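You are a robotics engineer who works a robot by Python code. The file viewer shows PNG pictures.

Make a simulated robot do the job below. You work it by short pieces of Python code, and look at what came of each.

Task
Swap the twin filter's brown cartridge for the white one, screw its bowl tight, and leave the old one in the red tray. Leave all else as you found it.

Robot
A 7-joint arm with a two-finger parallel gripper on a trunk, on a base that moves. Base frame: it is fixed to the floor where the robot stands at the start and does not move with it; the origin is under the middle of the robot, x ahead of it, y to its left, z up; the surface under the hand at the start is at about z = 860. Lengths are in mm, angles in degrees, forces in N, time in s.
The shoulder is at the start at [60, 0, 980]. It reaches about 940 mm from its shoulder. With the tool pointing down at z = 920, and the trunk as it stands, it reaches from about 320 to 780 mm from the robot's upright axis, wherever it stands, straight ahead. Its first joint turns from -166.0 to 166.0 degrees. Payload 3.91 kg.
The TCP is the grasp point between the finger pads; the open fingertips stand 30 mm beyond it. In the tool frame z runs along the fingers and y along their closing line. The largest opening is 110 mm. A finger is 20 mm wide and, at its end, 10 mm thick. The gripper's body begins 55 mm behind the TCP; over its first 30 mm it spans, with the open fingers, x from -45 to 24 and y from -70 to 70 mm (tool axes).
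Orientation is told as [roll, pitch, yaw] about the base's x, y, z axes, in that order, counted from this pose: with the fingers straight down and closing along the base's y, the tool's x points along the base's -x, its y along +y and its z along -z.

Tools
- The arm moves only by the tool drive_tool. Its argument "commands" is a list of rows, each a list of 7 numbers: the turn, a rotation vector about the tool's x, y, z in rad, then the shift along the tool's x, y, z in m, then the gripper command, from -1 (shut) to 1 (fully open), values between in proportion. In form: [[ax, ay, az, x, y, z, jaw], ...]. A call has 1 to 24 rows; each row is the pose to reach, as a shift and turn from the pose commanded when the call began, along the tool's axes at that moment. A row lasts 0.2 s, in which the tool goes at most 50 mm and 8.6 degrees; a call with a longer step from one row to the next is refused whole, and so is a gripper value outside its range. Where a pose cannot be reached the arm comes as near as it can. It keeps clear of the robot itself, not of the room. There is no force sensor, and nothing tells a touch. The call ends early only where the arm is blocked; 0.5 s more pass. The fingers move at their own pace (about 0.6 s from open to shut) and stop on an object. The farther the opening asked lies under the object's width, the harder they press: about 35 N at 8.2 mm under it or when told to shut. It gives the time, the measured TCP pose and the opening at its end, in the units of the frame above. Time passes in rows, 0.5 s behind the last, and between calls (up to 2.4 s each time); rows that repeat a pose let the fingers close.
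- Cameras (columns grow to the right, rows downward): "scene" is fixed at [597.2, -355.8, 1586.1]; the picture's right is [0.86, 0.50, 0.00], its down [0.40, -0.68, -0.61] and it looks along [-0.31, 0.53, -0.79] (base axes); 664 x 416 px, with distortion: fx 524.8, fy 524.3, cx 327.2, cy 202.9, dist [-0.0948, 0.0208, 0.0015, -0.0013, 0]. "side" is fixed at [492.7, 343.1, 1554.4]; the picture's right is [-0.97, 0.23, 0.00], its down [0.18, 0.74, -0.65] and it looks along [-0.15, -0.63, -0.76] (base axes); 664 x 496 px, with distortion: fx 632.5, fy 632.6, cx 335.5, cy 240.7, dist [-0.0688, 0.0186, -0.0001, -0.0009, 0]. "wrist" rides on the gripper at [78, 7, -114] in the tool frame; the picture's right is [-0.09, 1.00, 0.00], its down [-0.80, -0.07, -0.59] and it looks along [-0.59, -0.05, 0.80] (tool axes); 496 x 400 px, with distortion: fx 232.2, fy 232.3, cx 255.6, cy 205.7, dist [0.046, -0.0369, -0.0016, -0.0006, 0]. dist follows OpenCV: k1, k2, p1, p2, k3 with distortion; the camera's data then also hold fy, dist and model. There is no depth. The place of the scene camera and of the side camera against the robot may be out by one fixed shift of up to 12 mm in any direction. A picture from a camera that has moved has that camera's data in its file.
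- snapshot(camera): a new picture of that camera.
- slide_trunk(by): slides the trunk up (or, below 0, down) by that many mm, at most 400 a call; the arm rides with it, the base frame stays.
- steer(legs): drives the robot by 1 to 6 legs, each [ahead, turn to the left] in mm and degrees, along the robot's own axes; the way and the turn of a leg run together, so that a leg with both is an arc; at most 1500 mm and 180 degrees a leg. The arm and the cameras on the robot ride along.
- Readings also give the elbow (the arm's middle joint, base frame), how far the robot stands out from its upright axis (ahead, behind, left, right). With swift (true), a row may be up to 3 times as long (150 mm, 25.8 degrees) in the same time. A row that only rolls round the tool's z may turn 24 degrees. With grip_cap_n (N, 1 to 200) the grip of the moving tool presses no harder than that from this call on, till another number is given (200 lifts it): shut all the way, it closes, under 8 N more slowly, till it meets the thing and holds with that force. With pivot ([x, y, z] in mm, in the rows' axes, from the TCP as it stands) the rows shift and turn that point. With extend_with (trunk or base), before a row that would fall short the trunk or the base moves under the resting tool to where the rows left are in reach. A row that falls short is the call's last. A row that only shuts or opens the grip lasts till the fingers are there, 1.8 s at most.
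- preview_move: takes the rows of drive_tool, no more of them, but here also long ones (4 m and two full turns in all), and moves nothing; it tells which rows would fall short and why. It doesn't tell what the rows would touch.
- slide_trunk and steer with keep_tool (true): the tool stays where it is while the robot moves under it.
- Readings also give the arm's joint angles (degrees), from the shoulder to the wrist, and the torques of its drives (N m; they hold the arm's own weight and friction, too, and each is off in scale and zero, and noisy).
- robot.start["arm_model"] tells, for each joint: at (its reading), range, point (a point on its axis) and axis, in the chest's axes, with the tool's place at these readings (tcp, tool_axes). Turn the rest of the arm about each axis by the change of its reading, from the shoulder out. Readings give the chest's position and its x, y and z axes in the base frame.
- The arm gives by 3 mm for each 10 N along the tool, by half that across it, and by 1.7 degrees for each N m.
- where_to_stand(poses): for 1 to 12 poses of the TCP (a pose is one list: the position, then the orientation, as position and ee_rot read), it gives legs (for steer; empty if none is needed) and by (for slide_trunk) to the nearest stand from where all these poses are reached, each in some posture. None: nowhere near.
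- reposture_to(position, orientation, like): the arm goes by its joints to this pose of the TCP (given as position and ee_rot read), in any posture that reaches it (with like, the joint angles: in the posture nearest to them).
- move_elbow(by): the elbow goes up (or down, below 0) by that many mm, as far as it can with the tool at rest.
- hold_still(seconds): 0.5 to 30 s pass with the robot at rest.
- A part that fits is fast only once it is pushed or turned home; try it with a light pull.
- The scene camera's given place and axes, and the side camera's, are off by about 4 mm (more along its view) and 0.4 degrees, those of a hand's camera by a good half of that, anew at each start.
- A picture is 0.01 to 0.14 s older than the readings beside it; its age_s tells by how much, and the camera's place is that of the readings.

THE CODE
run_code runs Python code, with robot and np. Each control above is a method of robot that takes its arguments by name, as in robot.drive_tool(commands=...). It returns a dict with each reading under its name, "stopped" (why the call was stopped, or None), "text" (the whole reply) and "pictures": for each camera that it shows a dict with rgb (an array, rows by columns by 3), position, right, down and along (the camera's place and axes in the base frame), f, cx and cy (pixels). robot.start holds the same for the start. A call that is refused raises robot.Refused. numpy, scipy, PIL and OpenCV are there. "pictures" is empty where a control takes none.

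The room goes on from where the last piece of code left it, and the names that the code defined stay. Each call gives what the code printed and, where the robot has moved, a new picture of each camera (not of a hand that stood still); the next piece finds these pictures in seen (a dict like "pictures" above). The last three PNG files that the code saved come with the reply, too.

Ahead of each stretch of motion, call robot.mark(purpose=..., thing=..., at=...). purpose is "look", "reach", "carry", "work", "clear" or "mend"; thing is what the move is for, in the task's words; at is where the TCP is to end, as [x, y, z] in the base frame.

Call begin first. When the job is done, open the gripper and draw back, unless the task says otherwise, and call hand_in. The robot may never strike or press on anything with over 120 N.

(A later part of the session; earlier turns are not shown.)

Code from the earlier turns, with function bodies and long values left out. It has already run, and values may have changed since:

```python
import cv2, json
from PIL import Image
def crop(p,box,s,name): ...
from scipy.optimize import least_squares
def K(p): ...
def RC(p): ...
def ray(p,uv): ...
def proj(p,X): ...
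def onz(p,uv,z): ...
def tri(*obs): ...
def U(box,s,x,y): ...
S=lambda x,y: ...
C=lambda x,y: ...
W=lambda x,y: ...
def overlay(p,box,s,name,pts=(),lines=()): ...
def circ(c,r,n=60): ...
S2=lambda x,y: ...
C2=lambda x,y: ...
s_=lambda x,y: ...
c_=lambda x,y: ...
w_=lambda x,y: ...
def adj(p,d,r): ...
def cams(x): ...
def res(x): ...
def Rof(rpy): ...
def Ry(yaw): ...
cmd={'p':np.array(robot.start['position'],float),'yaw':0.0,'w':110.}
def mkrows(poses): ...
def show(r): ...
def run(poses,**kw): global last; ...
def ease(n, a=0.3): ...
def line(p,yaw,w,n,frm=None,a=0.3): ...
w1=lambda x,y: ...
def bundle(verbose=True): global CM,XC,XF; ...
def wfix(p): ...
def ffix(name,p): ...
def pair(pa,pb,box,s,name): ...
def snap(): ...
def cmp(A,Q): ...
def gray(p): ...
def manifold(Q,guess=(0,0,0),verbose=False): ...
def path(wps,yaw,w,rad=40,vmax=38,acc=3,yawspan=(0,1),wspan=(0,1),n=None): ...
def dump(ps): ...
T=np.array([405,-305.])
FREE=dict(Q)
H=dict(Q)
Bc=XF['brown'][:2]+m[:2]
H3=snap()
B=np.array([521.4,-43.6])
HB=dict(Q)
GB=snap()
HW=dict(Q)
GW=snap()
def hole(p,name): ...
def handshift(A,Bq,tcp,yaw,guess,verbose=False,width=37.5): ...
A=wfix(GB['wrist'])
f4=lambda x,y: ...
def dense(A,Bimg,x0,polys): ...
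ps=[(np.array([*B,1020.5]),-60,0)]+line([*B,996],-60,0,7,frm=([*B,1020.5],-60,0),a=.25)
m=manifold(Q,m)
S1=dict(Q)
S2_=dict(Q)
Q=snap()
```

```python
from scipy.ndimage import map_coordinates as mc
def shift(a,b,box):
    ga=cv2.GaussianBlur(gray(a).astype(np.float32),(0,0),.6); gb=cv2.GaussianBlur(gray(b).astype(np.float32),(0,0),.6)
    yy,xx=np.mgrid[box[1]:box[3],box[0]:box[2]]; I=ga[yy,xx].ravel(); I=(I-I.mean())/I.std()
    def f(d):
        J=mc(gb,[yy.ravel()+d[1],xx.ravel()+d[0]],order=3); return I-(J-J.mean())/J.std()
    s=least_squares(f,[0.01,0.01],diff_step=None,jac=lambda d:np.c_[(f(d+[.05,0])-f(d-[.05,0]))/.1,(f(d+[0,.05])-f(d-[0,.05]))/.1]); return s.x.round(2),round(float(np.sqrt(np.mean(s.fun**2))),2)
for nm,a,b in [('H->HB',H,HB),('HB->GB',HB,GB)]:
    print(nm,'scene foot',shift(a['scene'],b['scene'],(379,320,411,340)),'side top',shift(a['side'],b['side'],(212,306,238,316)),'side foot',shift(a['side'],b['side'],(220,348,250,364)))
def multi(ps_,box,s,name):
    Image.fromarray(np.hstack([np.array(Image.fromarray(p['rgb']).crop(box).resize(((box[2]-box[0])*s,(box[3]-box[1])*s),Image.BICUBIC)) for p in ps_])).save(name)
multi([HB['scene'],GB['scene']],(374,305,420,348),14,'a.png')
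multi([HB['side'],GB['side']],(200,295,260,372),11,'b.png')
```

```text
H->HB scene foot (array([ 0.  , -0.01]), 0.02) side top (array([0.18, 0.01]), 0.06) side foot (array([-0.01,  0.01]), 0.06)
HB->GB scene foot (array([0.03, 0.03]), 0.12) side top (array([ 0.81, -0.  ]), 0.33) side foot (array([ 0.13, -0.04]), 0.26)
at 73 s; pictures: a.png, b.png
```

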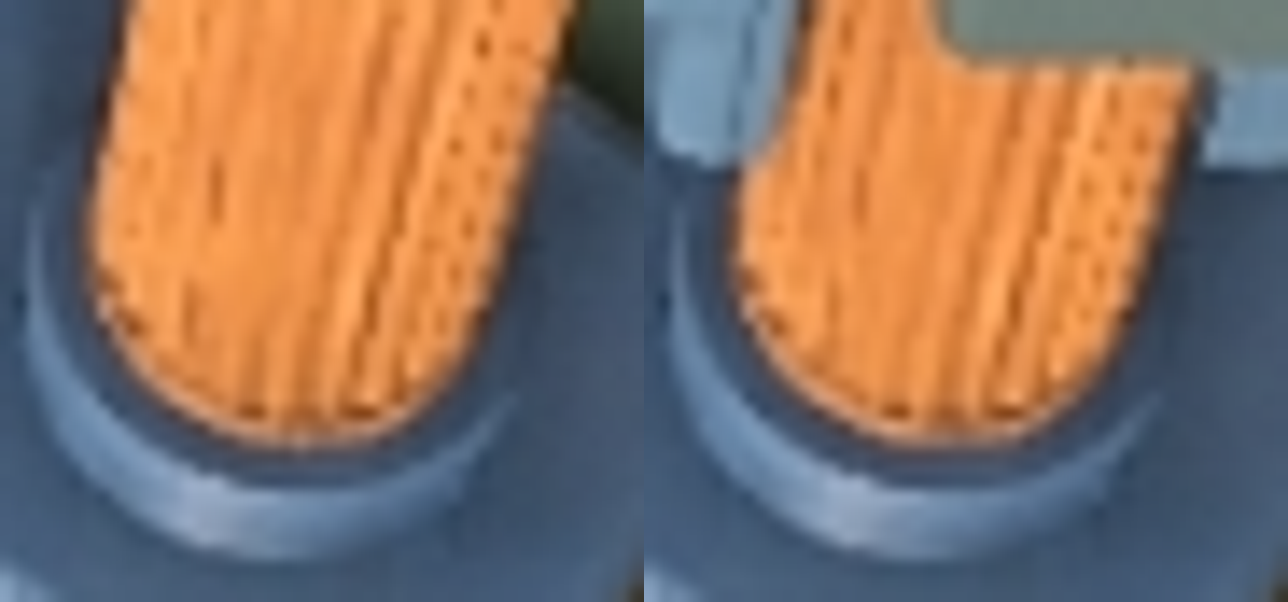

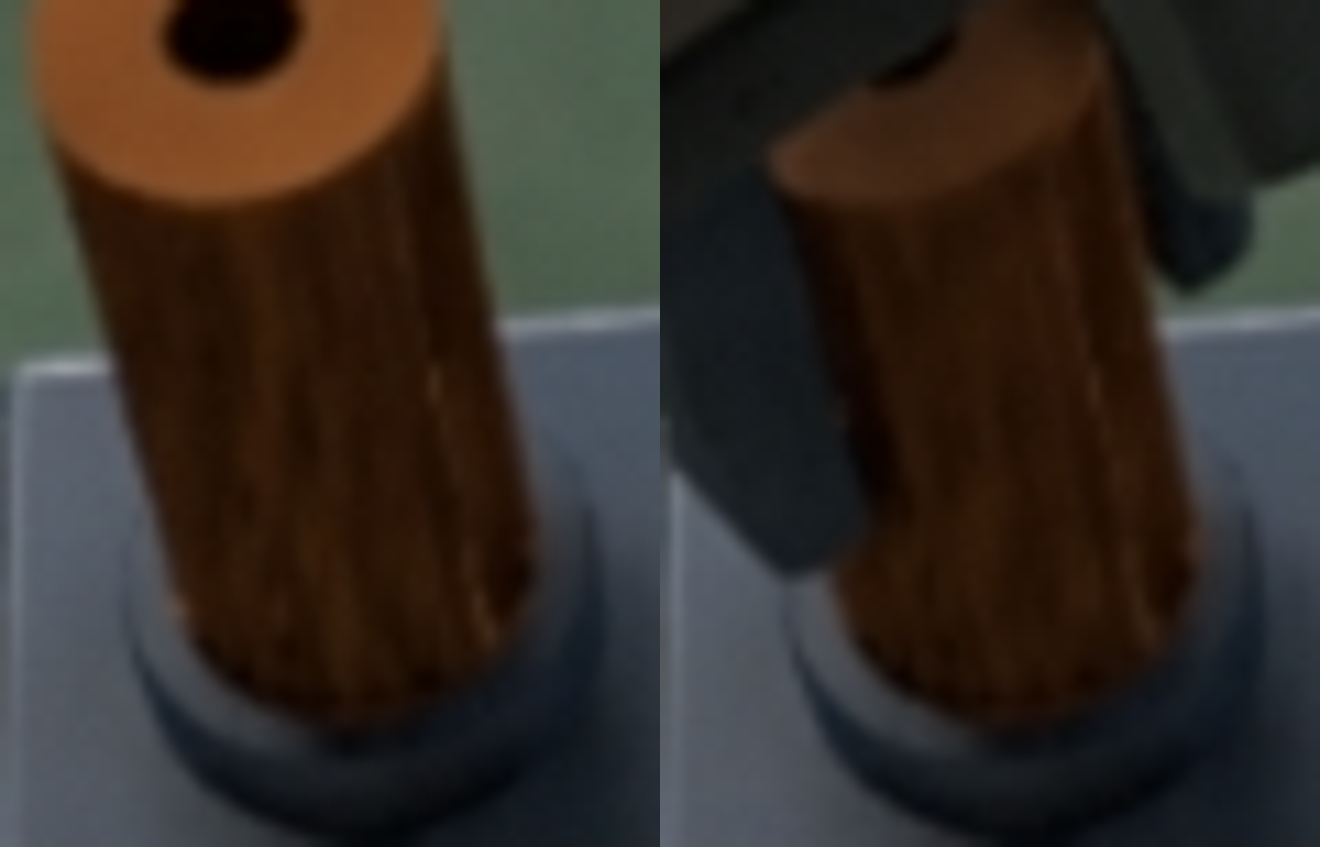

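```python
S3=dict(Q)
print('white on pick-up',shift(HW['side'],GW['side'],(196,216,224,234)))
PL=[(f4(1340,430),5,865),(f4(1255,512),5,906),(f4(1270,660),4,888),(f4(200,840),5,884),(f4(190,70),6,897),(f4(620,300),6,920),(f4(700,570),4,906),(f4(1020,462),5,915)]
for nm,s_ in [('S1',S1),('pressed',S2_),('pulled',S3)]:
    print(nm,end=' '); dense(A,s_['wrist'],np.array([0.01,0.01,1.]),PL)
multi([GB['scene'],S1['scene'],S2_['scene'],S3['scene']],(376,310,416,346),9,'a.png')
multi([GB['side'],S1['side'],S2_['side'],S3['side']],(210,335,256,372),8,'b.png')
```

```text
white on pick-up (array([-0.15, -0.1 ]), 0.16)
S1 [-0.1    0.01   1.072] 0.3291023630861731
pressed [0.005 0.202 0.829] 0.30307618112669077
pulled [-0.08  -0.04   1.143] 0.5815253517951633
at 73 s; pictures: a.png, b.png
```

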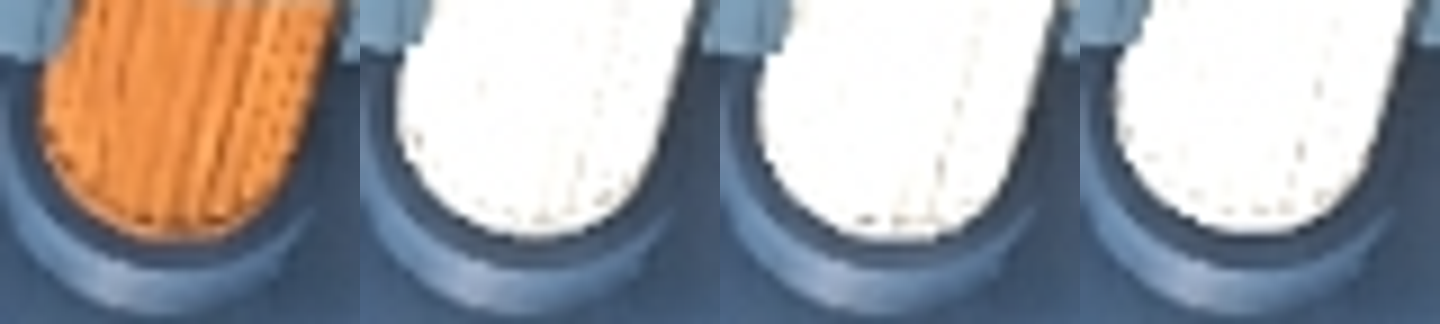

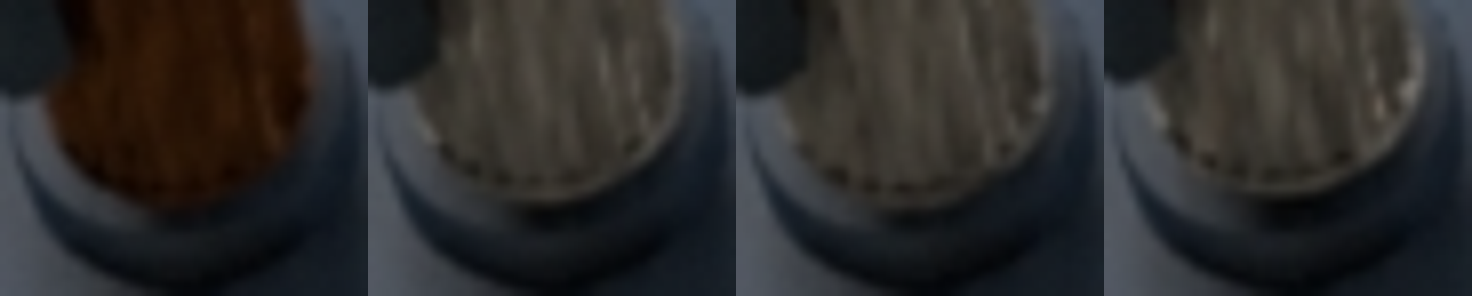

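```python
def dense(A,Bimg,x0,polys):
    ga=cv2.GaussianBlur(gray(A).astype(float),(0,0),.7); gb=cv2.GaussianBlur(gray(Bimg).astype(float),(0,0),.7)
    XX=[];I=[];idx=[]
    for k,(c,rad,z) in enumerate(polys):
        uv=[(c[0]+i,c[1]+j) for i in range(-rad,rad+1) for j in range(-rad,rad+1)]
        XX+= [onz(A,u,z) for u in uv]; I+=[mc(ga,[[u[1]],[u[0]]],order=1)[0] for u in uv]; idx+=[k]*len(uv)
    XX=np.array(XX);I=np.array(I);idx=np.array(idx)
    def f(x):
        u=proj(adj(A,x,np.zeros(3)),XX); J=mc(gb,[u[:,1],u[:,0]],order=3); r=np.zeros(len(J))
        for k in range(len(polys)):
            a,b=I[idx==k],J[idx==k]; r[idx==k]=(a-a.mean())/a.std()-(b-b.mean())/b.std()
        return r
    s=least_squares(f,x0,jac=lambda x:np.array([(f(x+e*.1)-f(x-e*.1))/.2 for e in np.eye(3)]).T); print(s.x.round(2),np.sqrt(np.mean(s.fun**2)).round(2)); return s.x
for nm,s_ in [('S1',S1),('pressed',S2_),('pulled',S3)]:
    print(nm,end=' '); dd=dense(A,s_['wrist'],np.array([0.01,0.01,1.]),PL)
Bq=B-np.clip(dd[:2],-.7,.7); print(Bq)
robot.mark(purpose='work',thing='press the white cartridge home again',at=[521.4,-43.6,995])
ps=line([*Bq,1020],-60,0,4,a=.4)
ps+=line([*Bq,997],-60,0,5,frm=ps[-1],a=.35)
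ps+=line([*Bq,981],-60,0,5,frm=ps[-1],a=.2)
r=run(ps)
Q=snap(); S4=dict(Q); cmp(S2_,Q); dense(A,Q['wrist'],np.array([0.01,0.01,1.]),PL); m=manifold(Q,m)
```

```text
S1 [-0.26  0.35  2.28] 0.21
pressed [0.09 0.37 0.42] 0.25
pulled [-0.49  0.1   3.71] 0.23
[521.893 -43.704]
cmd [521.893 -43.704 981.   ] -60.0 0.0
t 76.2 pos [519.7, -43.6, 995.6] rot [0.2, 0.0, -60.0] w 37.5 stop None 
   q [19.7, 16.3, 17.2, 103.2, -5.3, 61.3, 59.4] tau [-0.9, -1.21, 0.72, 2.55, 0.24, -0.41, 0.09]
[ 0.15 -0.35  0.25] 0.27
manifold shift [0.58 1.64 0.54] n 22 med res 0.09
at 76 s; pictures: scene, wrist, side, a.png, b.png, c.png
```

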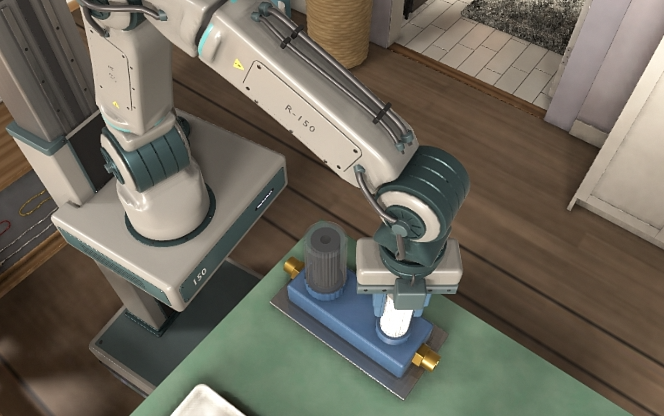

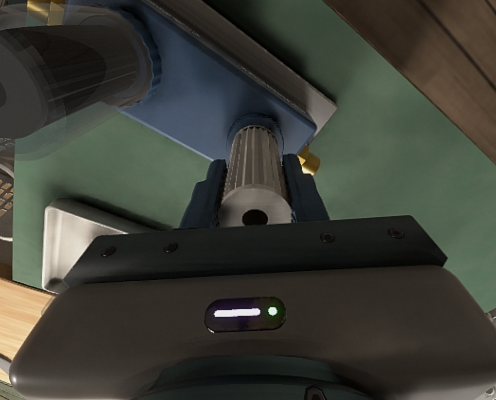

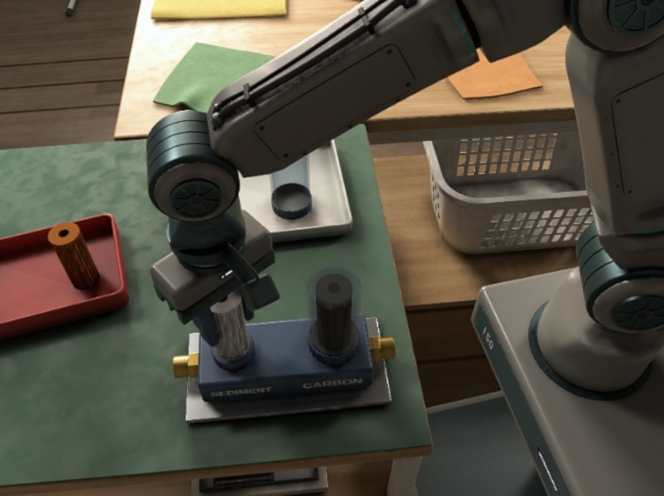

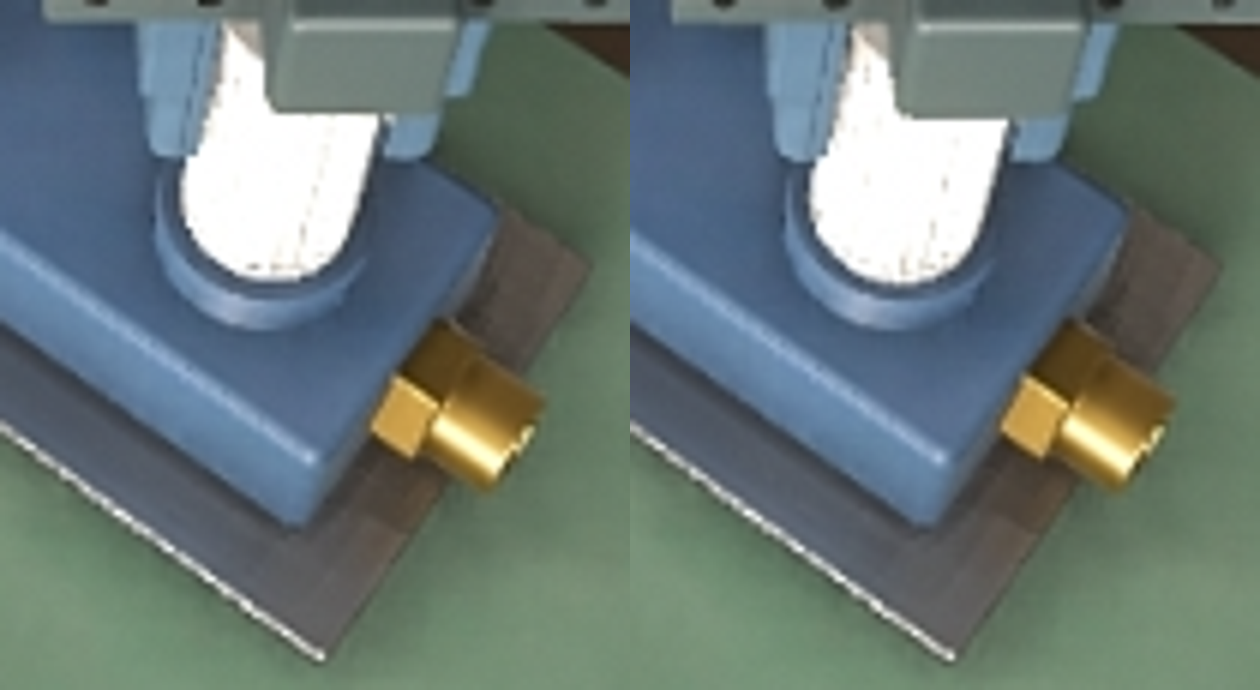

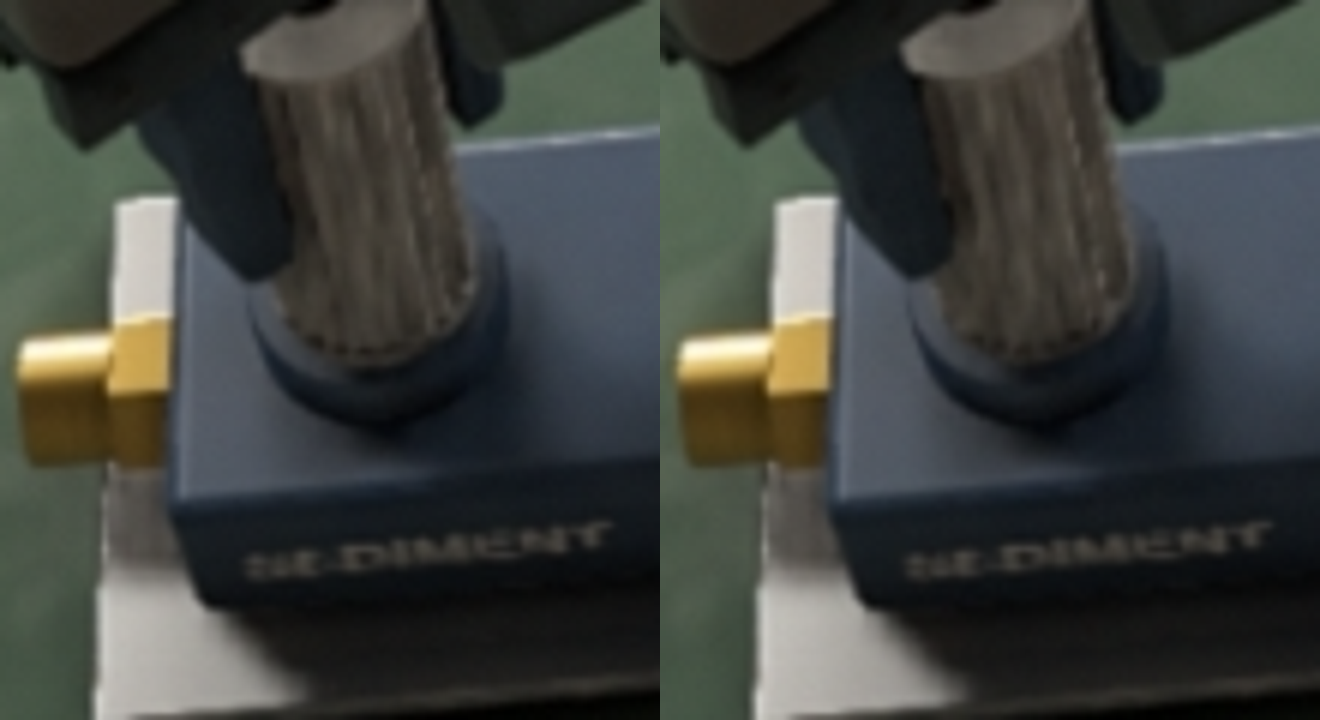

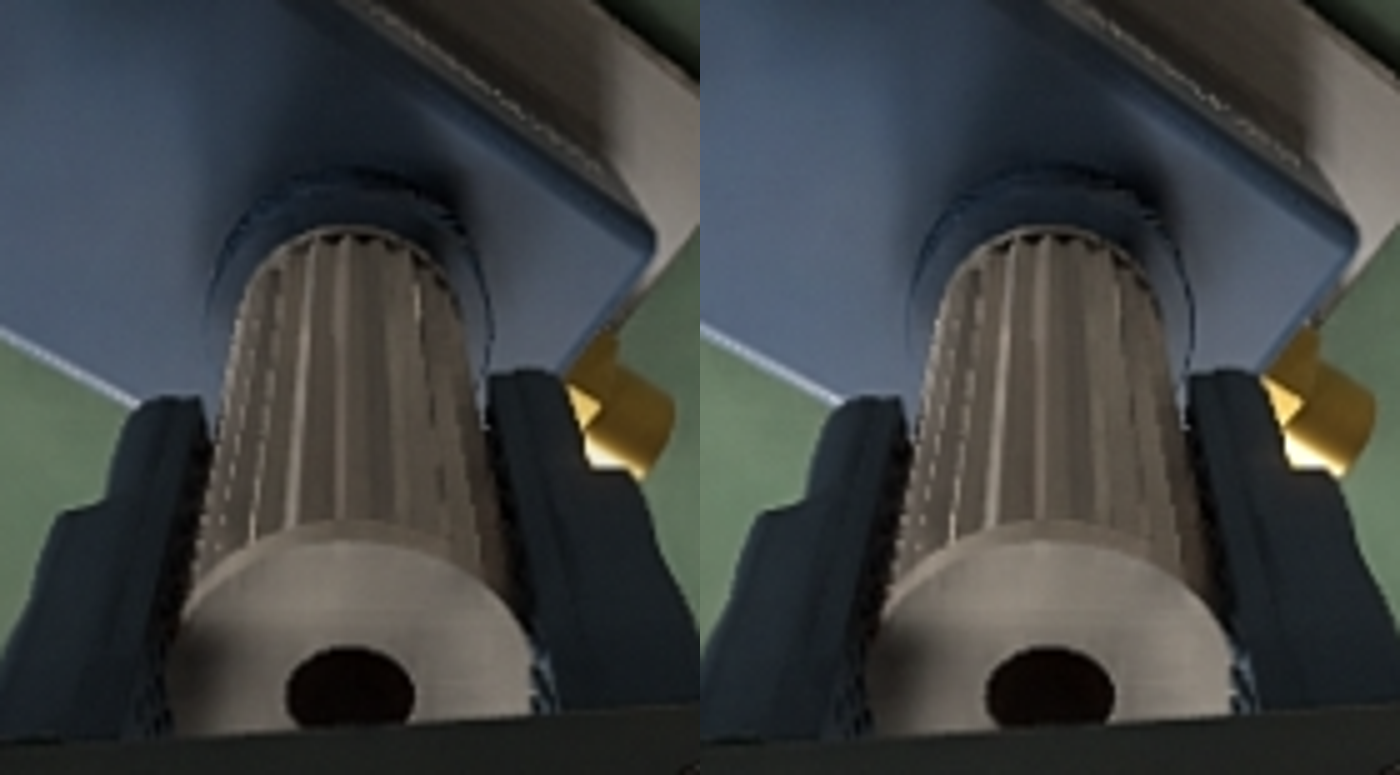

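```python
r=run(line([*Bq,995.3],-60,0,4,a=.4))
Q=snap(); S5=dict(Q); dense(A,Q['wrist'],np.array([0.01,0.01,1.]),PL)
multi([S2_['side'],S4['side'],S5['side'],S1['side']],(210,335,256,372),8,'b.png')
```

```text
cmd [521.893 -43.704 995.3  ] -60.0 0.0
t 77.3 pos [520.9, -43.7, 996.9] rot [0.0, 0.1, -59.9] w 37.5 stop None 
   q [19.6, 16.0, 17.1, 103.1, -5.1, 61.7, 59.4] tau [-0.18, -14.7, 1.07, -8.15, -0.12, -0.01, 0.08]
[0.25 0.32 1.18] 0.23
at 77 s; pictures: scene, wrist, side, b.png
```

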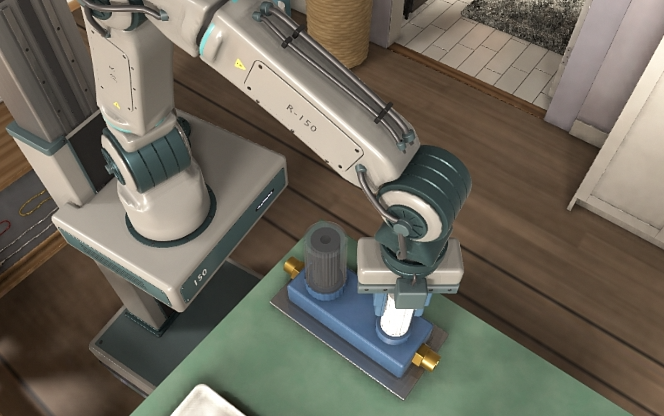

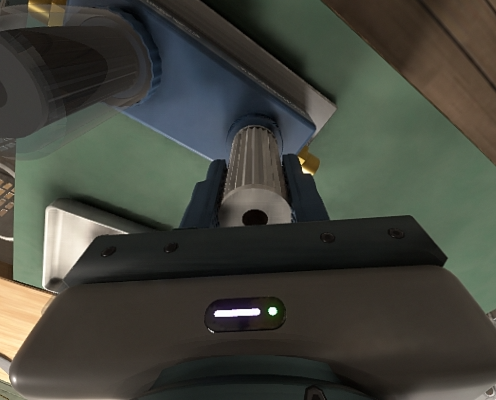

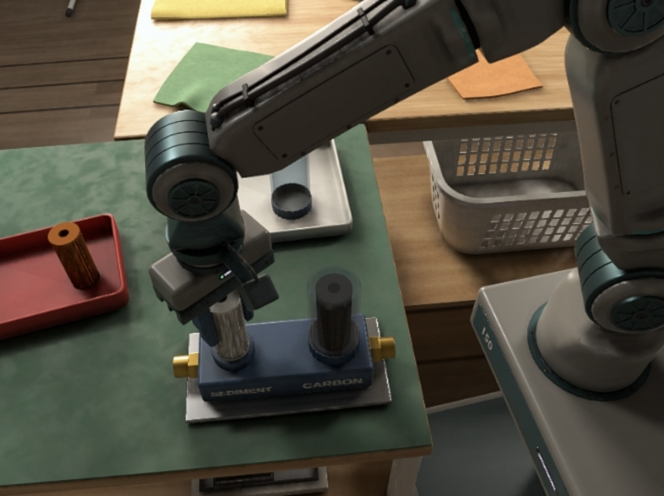

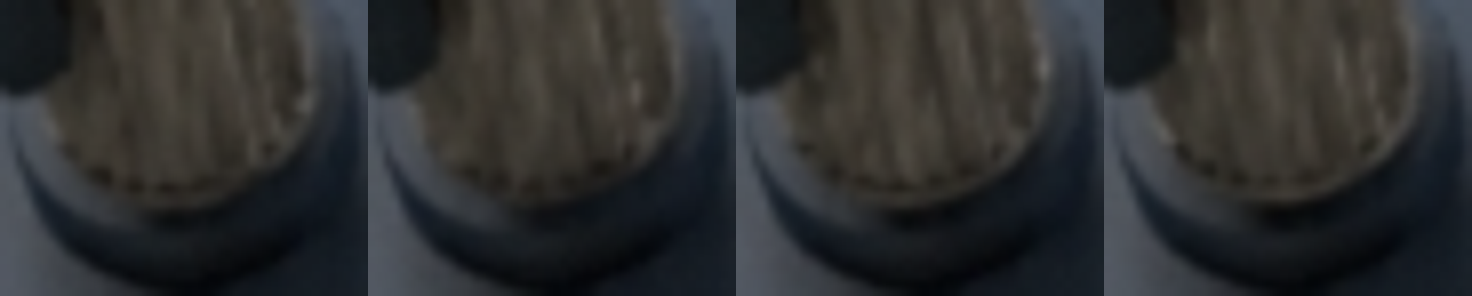

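```python
robot.mark(purpose='clear',thing='white cartridge',at=[521.7,-43.7,1065])
p=np.array([521.7,-43.8,992.])
r=run([(p,-60,0),(p,-60,0),(p,-60,70)])
robot.mark(purpose='reach',thing='bowl',at=[405,-305,946])
ps=path([[521.7,-43.8,1092],[*T,1060],[*T,946]],110,84,rad=[32,42],vmax=38,acc=3,yawspan=(.22,.85),wspan=(.3,.6))
dump(ps)
print(robot.preview_move(commands=mkrows(ps))['text'])
r=run(ps,swift=True); print(r['text'][200:500])
Q=snap(); SEATED=dict(Q)
pair(H3['wrist'],Q['wrist'],(185,80,325,235),5,'c.png')
pair(HB['scene'],Q['scene'],(370,265,430,350),10,'a.png'); pair(H['side'],Q['side'],(195,275,265,375),9,'b.png')
```

```text
cmd [521.7 -43.8 992. ] -60 70
t 78.2 pos [520.6, -43.4, 993.2] rot [0.1, 0.1, -59.9] w 70.2 stop None 
   q [19.7, 16.1, 17.1, 103.6, -5.1, 61.1, 59.2] tau [-0.03, -14.51, 0.91, -7.81, -0.1, -0.02, 0.07]
[521.7 -43.8 998.1] -60.0 70.0
[ 521.7  -43.8 1016.4] -60.0 70.0
[ 521.7  -43.8 1046.9] -60.0 70.0
[ 519.   -49.9 1081.8] -51.9 70.0
[ 504.9  -81.5 1087.4] -35.0 70.6
[ 490.1 -114.6 1083.3] -18.2 73.5
[ 475.3 -147.7 1079.3] -1.3 76.4
[ 460.5 -180.8 1075.2] 15.6 79.3
[ 445.7 -213.9 1071.2] 32.4 82.2
[ 430.9 -247.  1067.1] 49.3 84.0
[ 416.2 -279.9 1061.6] 66.2 84.0
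[ 406.1 -302.6 1036.8] 83.0 84.0
[ 405.  -305.  1000.6] 99.9 84.0
[ 405.  -305.   970.2] 110.0 84.0
[ 405. -305.  952.] 110.0 84.0
[ 405. -305.  946.] 110.0 84.0
every row is in reach
cmd [ 405. -305.  946.] 110.0 84.0
t 81.9 pos [404.5, -304.4, 946.9] rot [-0.1, -0.3, 110.2] w 84.3 stop None 
   q [59.0, 19.3, 21.1, 108.0, -8.1, 54.3, -144.3] tau [0.7, -15.3, 1.11, -7.17, 0.01, -0.21, 0.01]
.01]
elbow: [155.3, -129.0, 1325.5]
joints allow a turn about the tool's z of: [360.0, -80.0]
trunk travel left (down, up): [-425.0, 185.0]
robot x, y, heading: [-0.1, -1.4, 0.1]
stands out: [465.0, 250.0, 258.0, 405.0]
chest position: [0.1, -0.0, 979.4]
chest axes: [[1.0, 0.0, 0.0], [0.0, 1.0, 0.0]
at 82 s; pictures: scene, wrist, side, c.png, a.png, b.png
```

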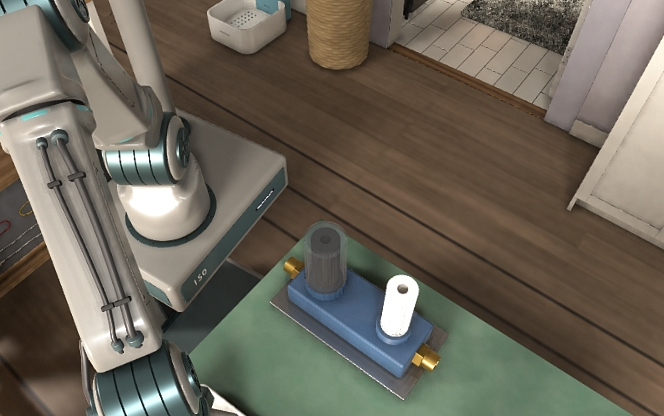

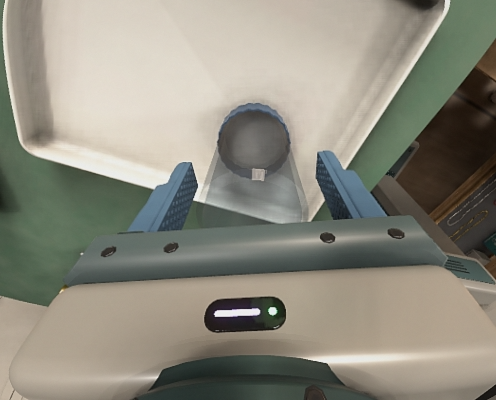

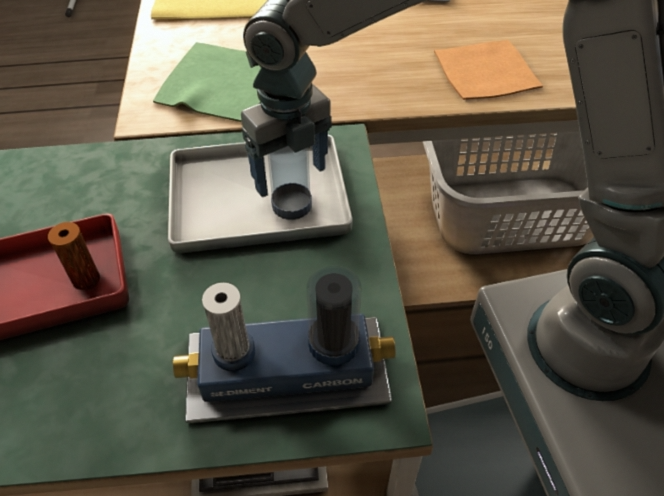

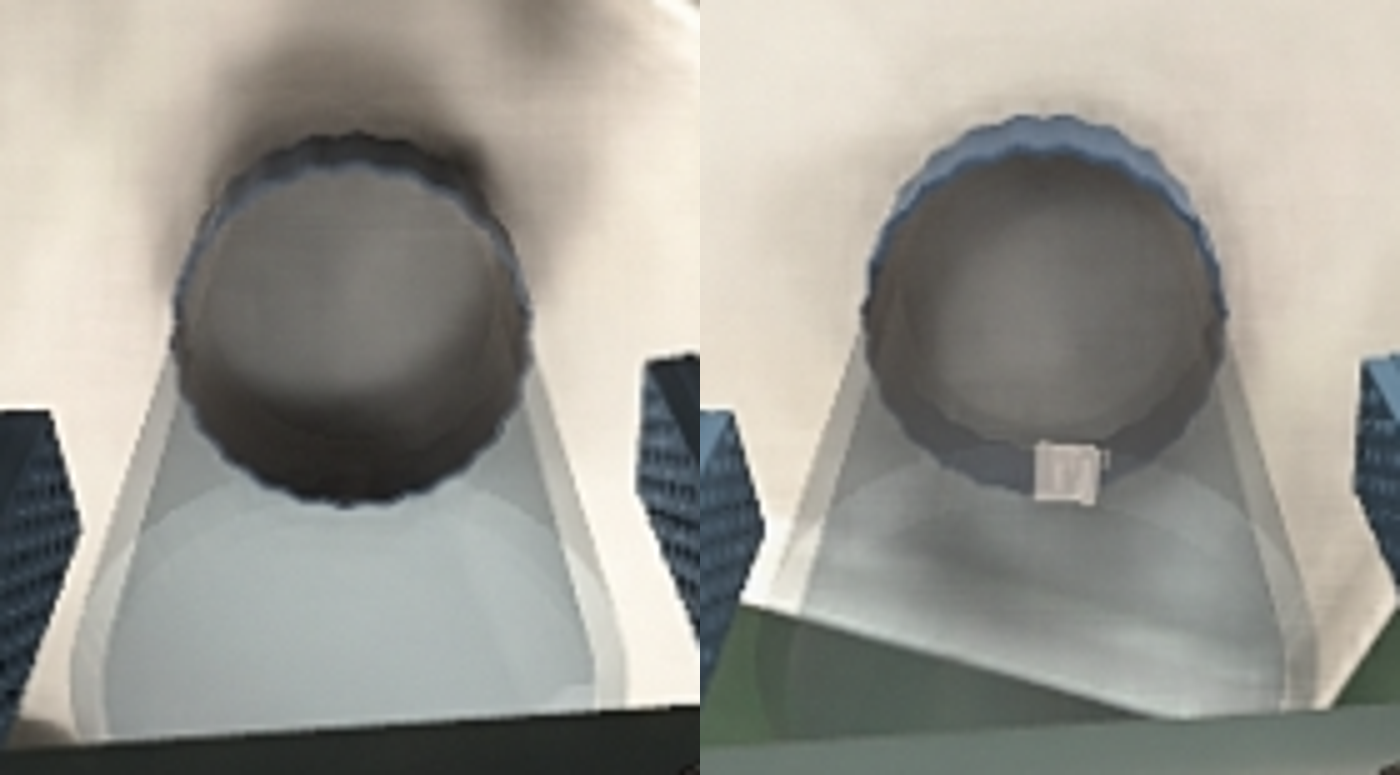

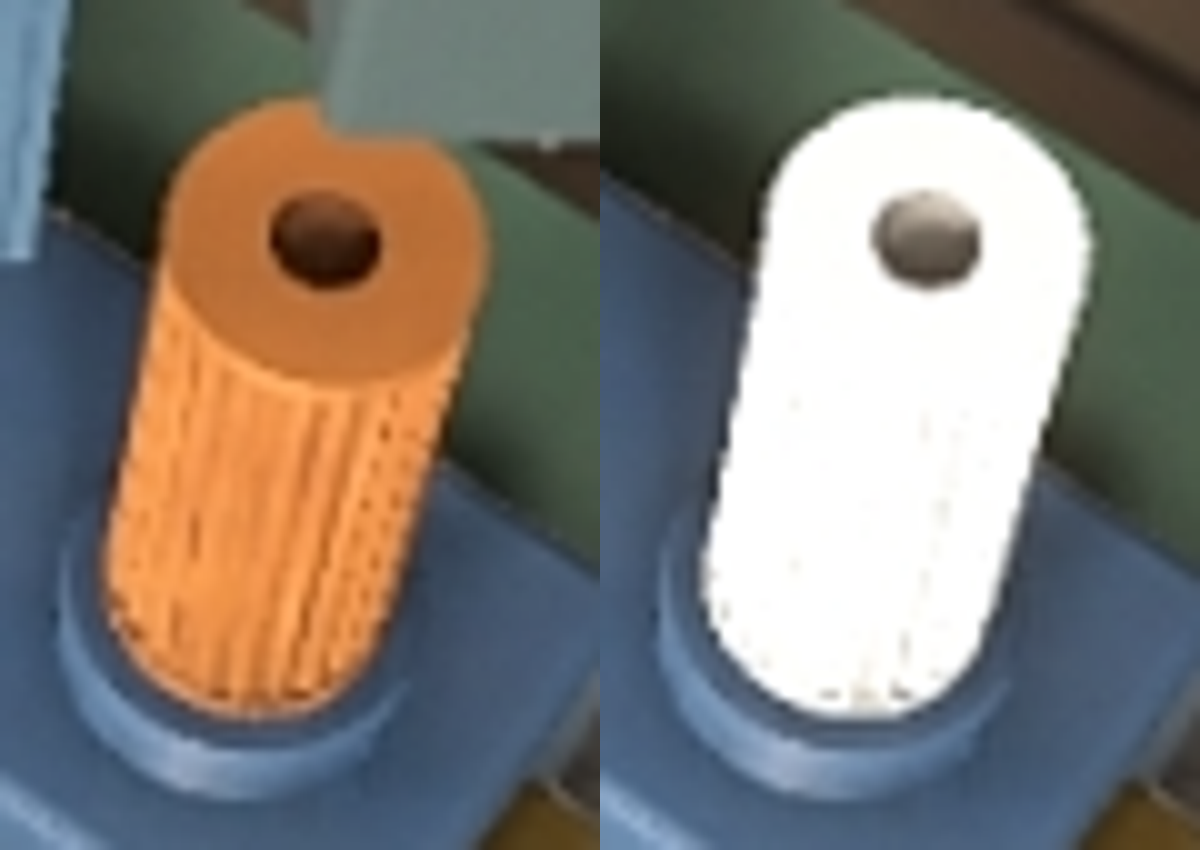

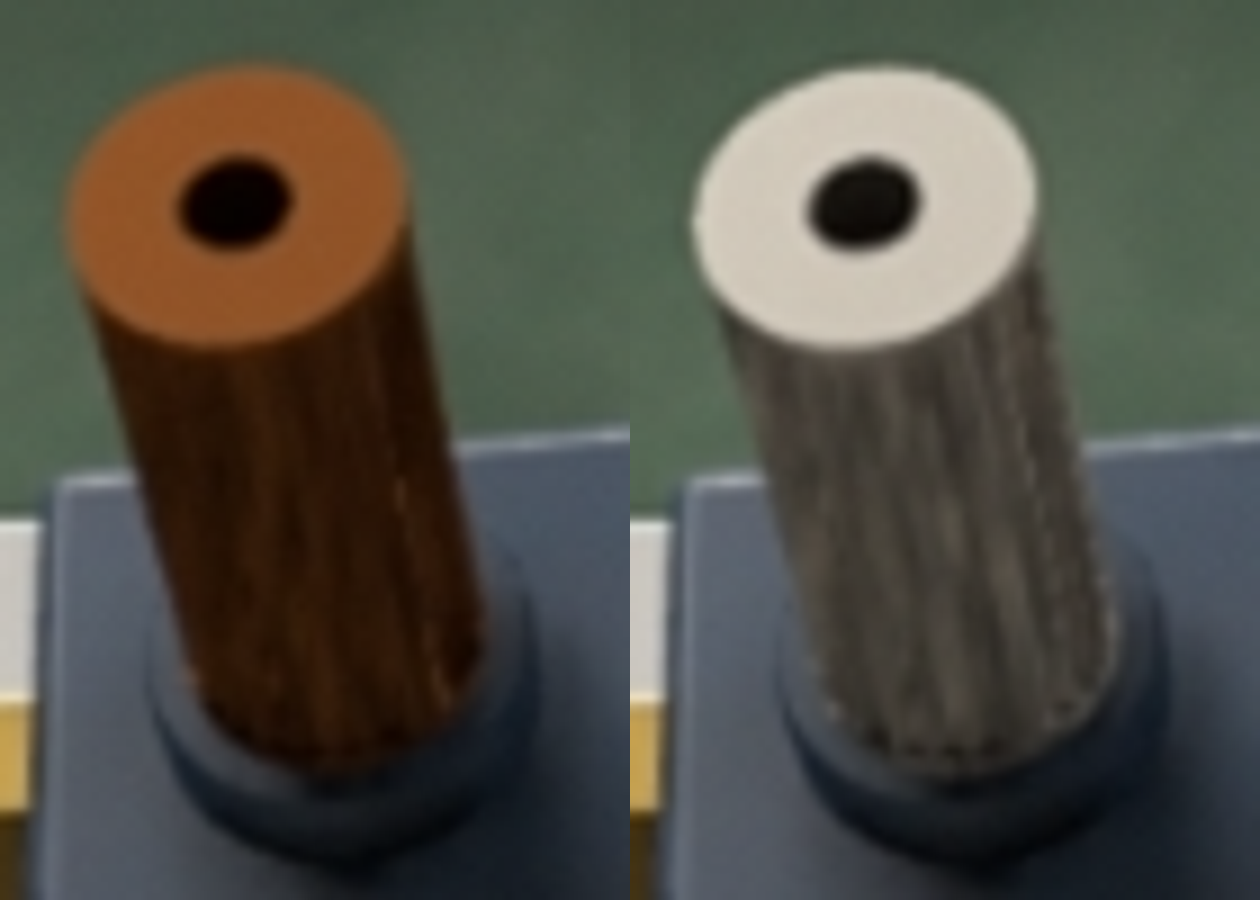

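```python
T2=T+[1.3,-1.1]
p=np.array([*T2,946.])
r=run([(p,110,68),(p,110,68),(p,110,0)])
GBowl=snap()
robot.mark(purpose='carry',thing='bowl over the white cartridge',at=[521.2,-43.7,1003])
B=np.array([521.2,-43.7])
ps=path([[*T2,1100],[*B,1160],[*B,1118]],160,0,rad=[90,38],vmax=36,acc=3,yawspan=(.15,.9))
dump(ps)
print(robot.preview_move(commands=mkrows(ps))['text'])
r=run(ps)
Q=snap(); HV=dict(Q)
pair(H['wrist'],Q['wrist'],(200,80,320,220),6,'c.png')
L3=[circ([*Bc,1033],30),circ([*Bc,1018.3],19.3)]
overlay(ffix('scene',Q['scene']),(365,245,440,330),10,'a.png',lines=L3)
overlay(ffix('side',Q['side']),(180,250,265,335),10,'b.png',lines=L3)
```

```text
cmd [ 406.3 -306.1  946. ] 110 0
t 82.9 pos [404.1, -304.4, 947.6] rot [-0.2, 0.1, 110.1] w 56.8 stop None 
   q [59.0, 19.3, 21.0, 108.0, -8.3, 54.0, -144.2] tau [-0.1, -15.25, 1.22, -7.4, -0.11, -0.25, 0.07]
[ 406.3 -306.1  951.7] 110.0 0.0
[ 406.3 -306.1  968.9] 110.0 0.0
[ 406.3 -306.1  997.4] 112.5 0.0
[ 406.9 -304.8 1031.6] 116.7 0.0
[ 410.7 -296.2 1064.3] 120.8 0.0
[ 418.8 -277.6 1091.6] 125.0 0.0
[ 430.3 -251.3 1109.8] 129.2 0.0
[ 443.5 -221.3 1119.4] 133.3 0.0
[ 456.9 -190.6 1126.4] 137.5 0.0
[ 470.3 -159.9 1133.4] 141.7 0.0
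[ 483.7 -129.3 1140.4] 145.8 0.0
[ 497.2  -98.6 1147.4] 150.0 0.0
[ 510.6  -67.8 1153.5] 154.2 0.0
[ 519.9  -46.6 1140.3] 158.3 0.0
[ 521.2  -43.7 1123.7] 160.0 0.0
[ 521.2  -43.7 1118. ] 160.0 0.0
every row is in reach
cmd [ 521.2  -43.7 1118. ] 160.0 0.0
t 86.5 pos [519.9, -43.7, 1120.0] rot [0.1, 0.0, 159.6] w 56.8 stop None 
   q [40.0, 14.2, 42.9, 88.4, -9.9, 81.1, -156.2] tau [0.12, -12.98, 1.63, -8.59, -0.09, -0.16, 0.06]
at 86 s; pictures: scene, wrist, side, c.png, a.png, b.png
```

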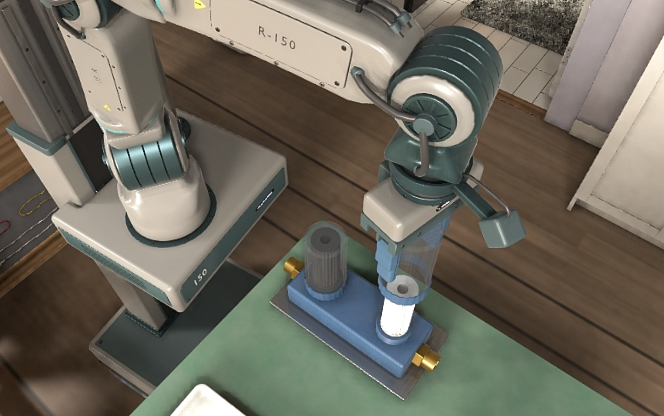

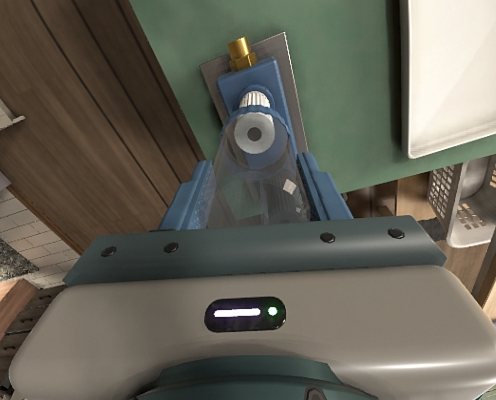

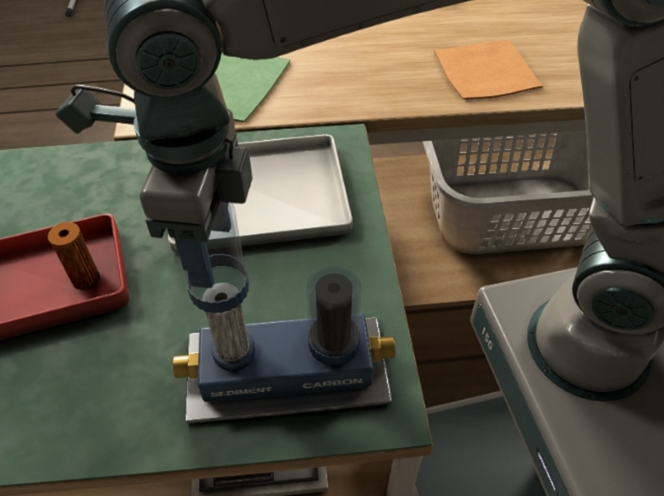

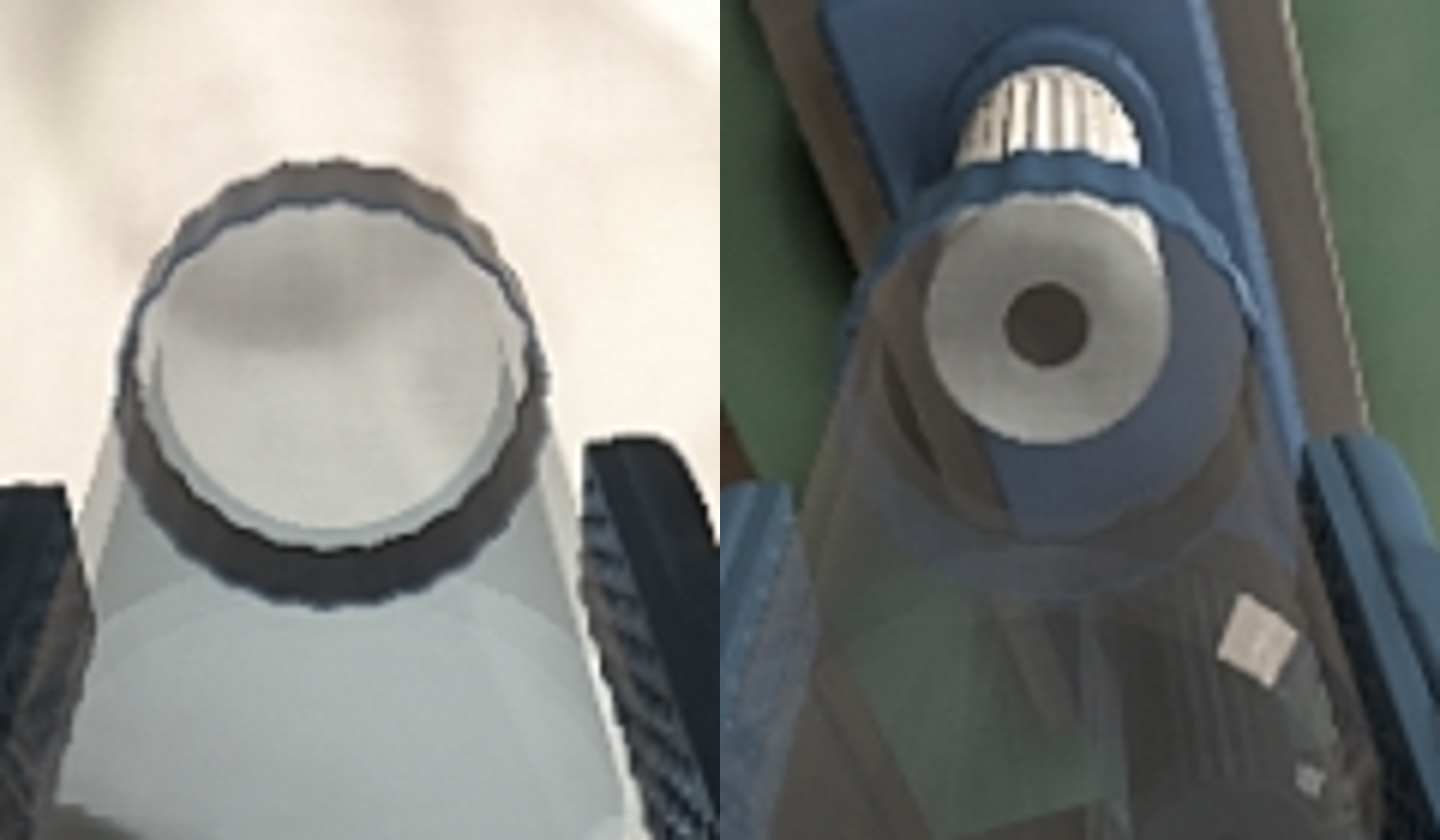

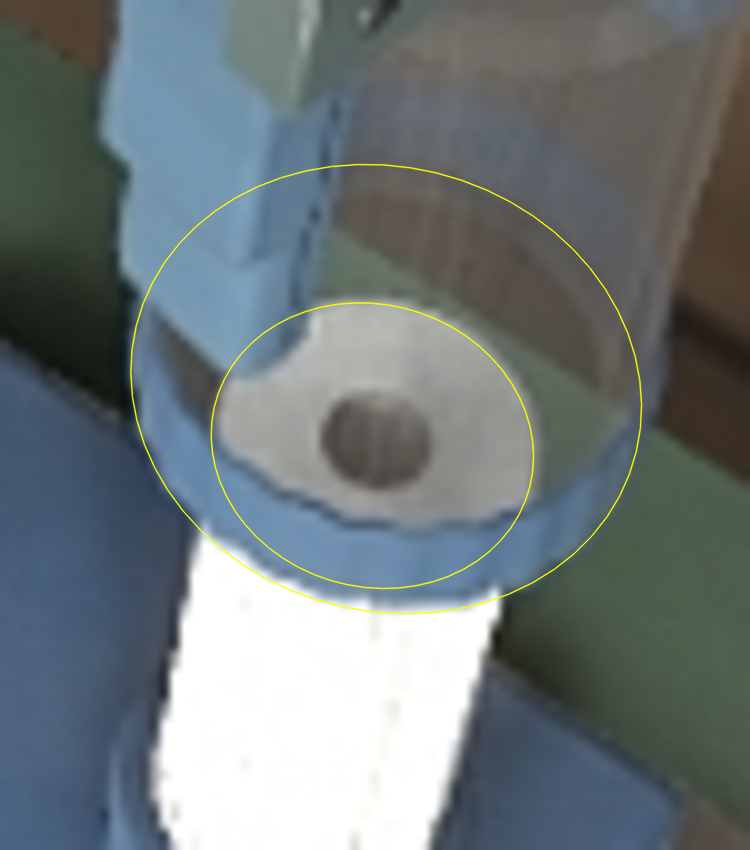

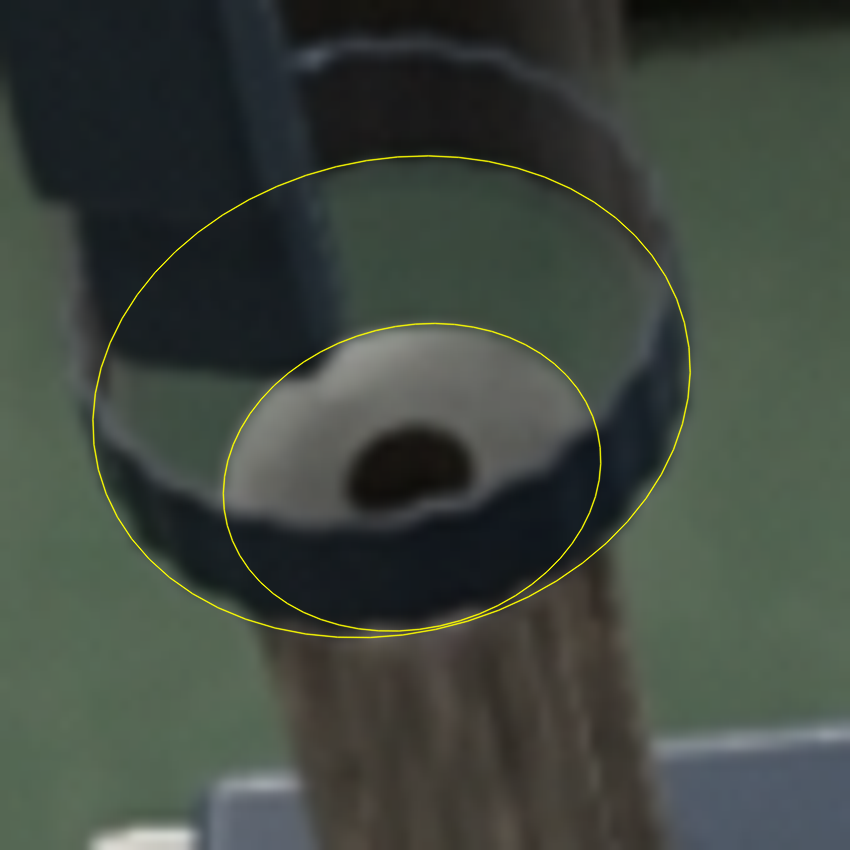

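```python
r=run(line([*B,1011],160,0,9,a=.35))
Q=snap(); HN=dict(Q)
cmp(FREE,Q); m=manifold(Q,m)
L3=[circ([*Bc,926.5],30),circ([*Bc,940.5],30)]
overlay(ffix('scene',Q['scene']),(365,295,425,355),12,'a.png',lines=L3)
overlay(ffix('side',Q['side']),(197,315,267,380),11,'b.png',lines=L3)
```

```text
cmd [ 521.2  -43.7 1011. ] 160.0 0.0
t 88.7 pos [519.7, -43.5, 1012.2] rot [0.1, 0.0, 159.6] w 56.8 stop None 
   q [38.8, 18.0, 41.0, 101.8, -13.1, 64.9, -153.2] tau [0.46, -13.39, 2.07, -7.96, -0.07, -0.22, 0.04]
manifold shift [0.59 1.62 0.54] n 22 med res 0.08
at 89 s; pictures: scene, wrist, side, c.png, a.png, b.png
```

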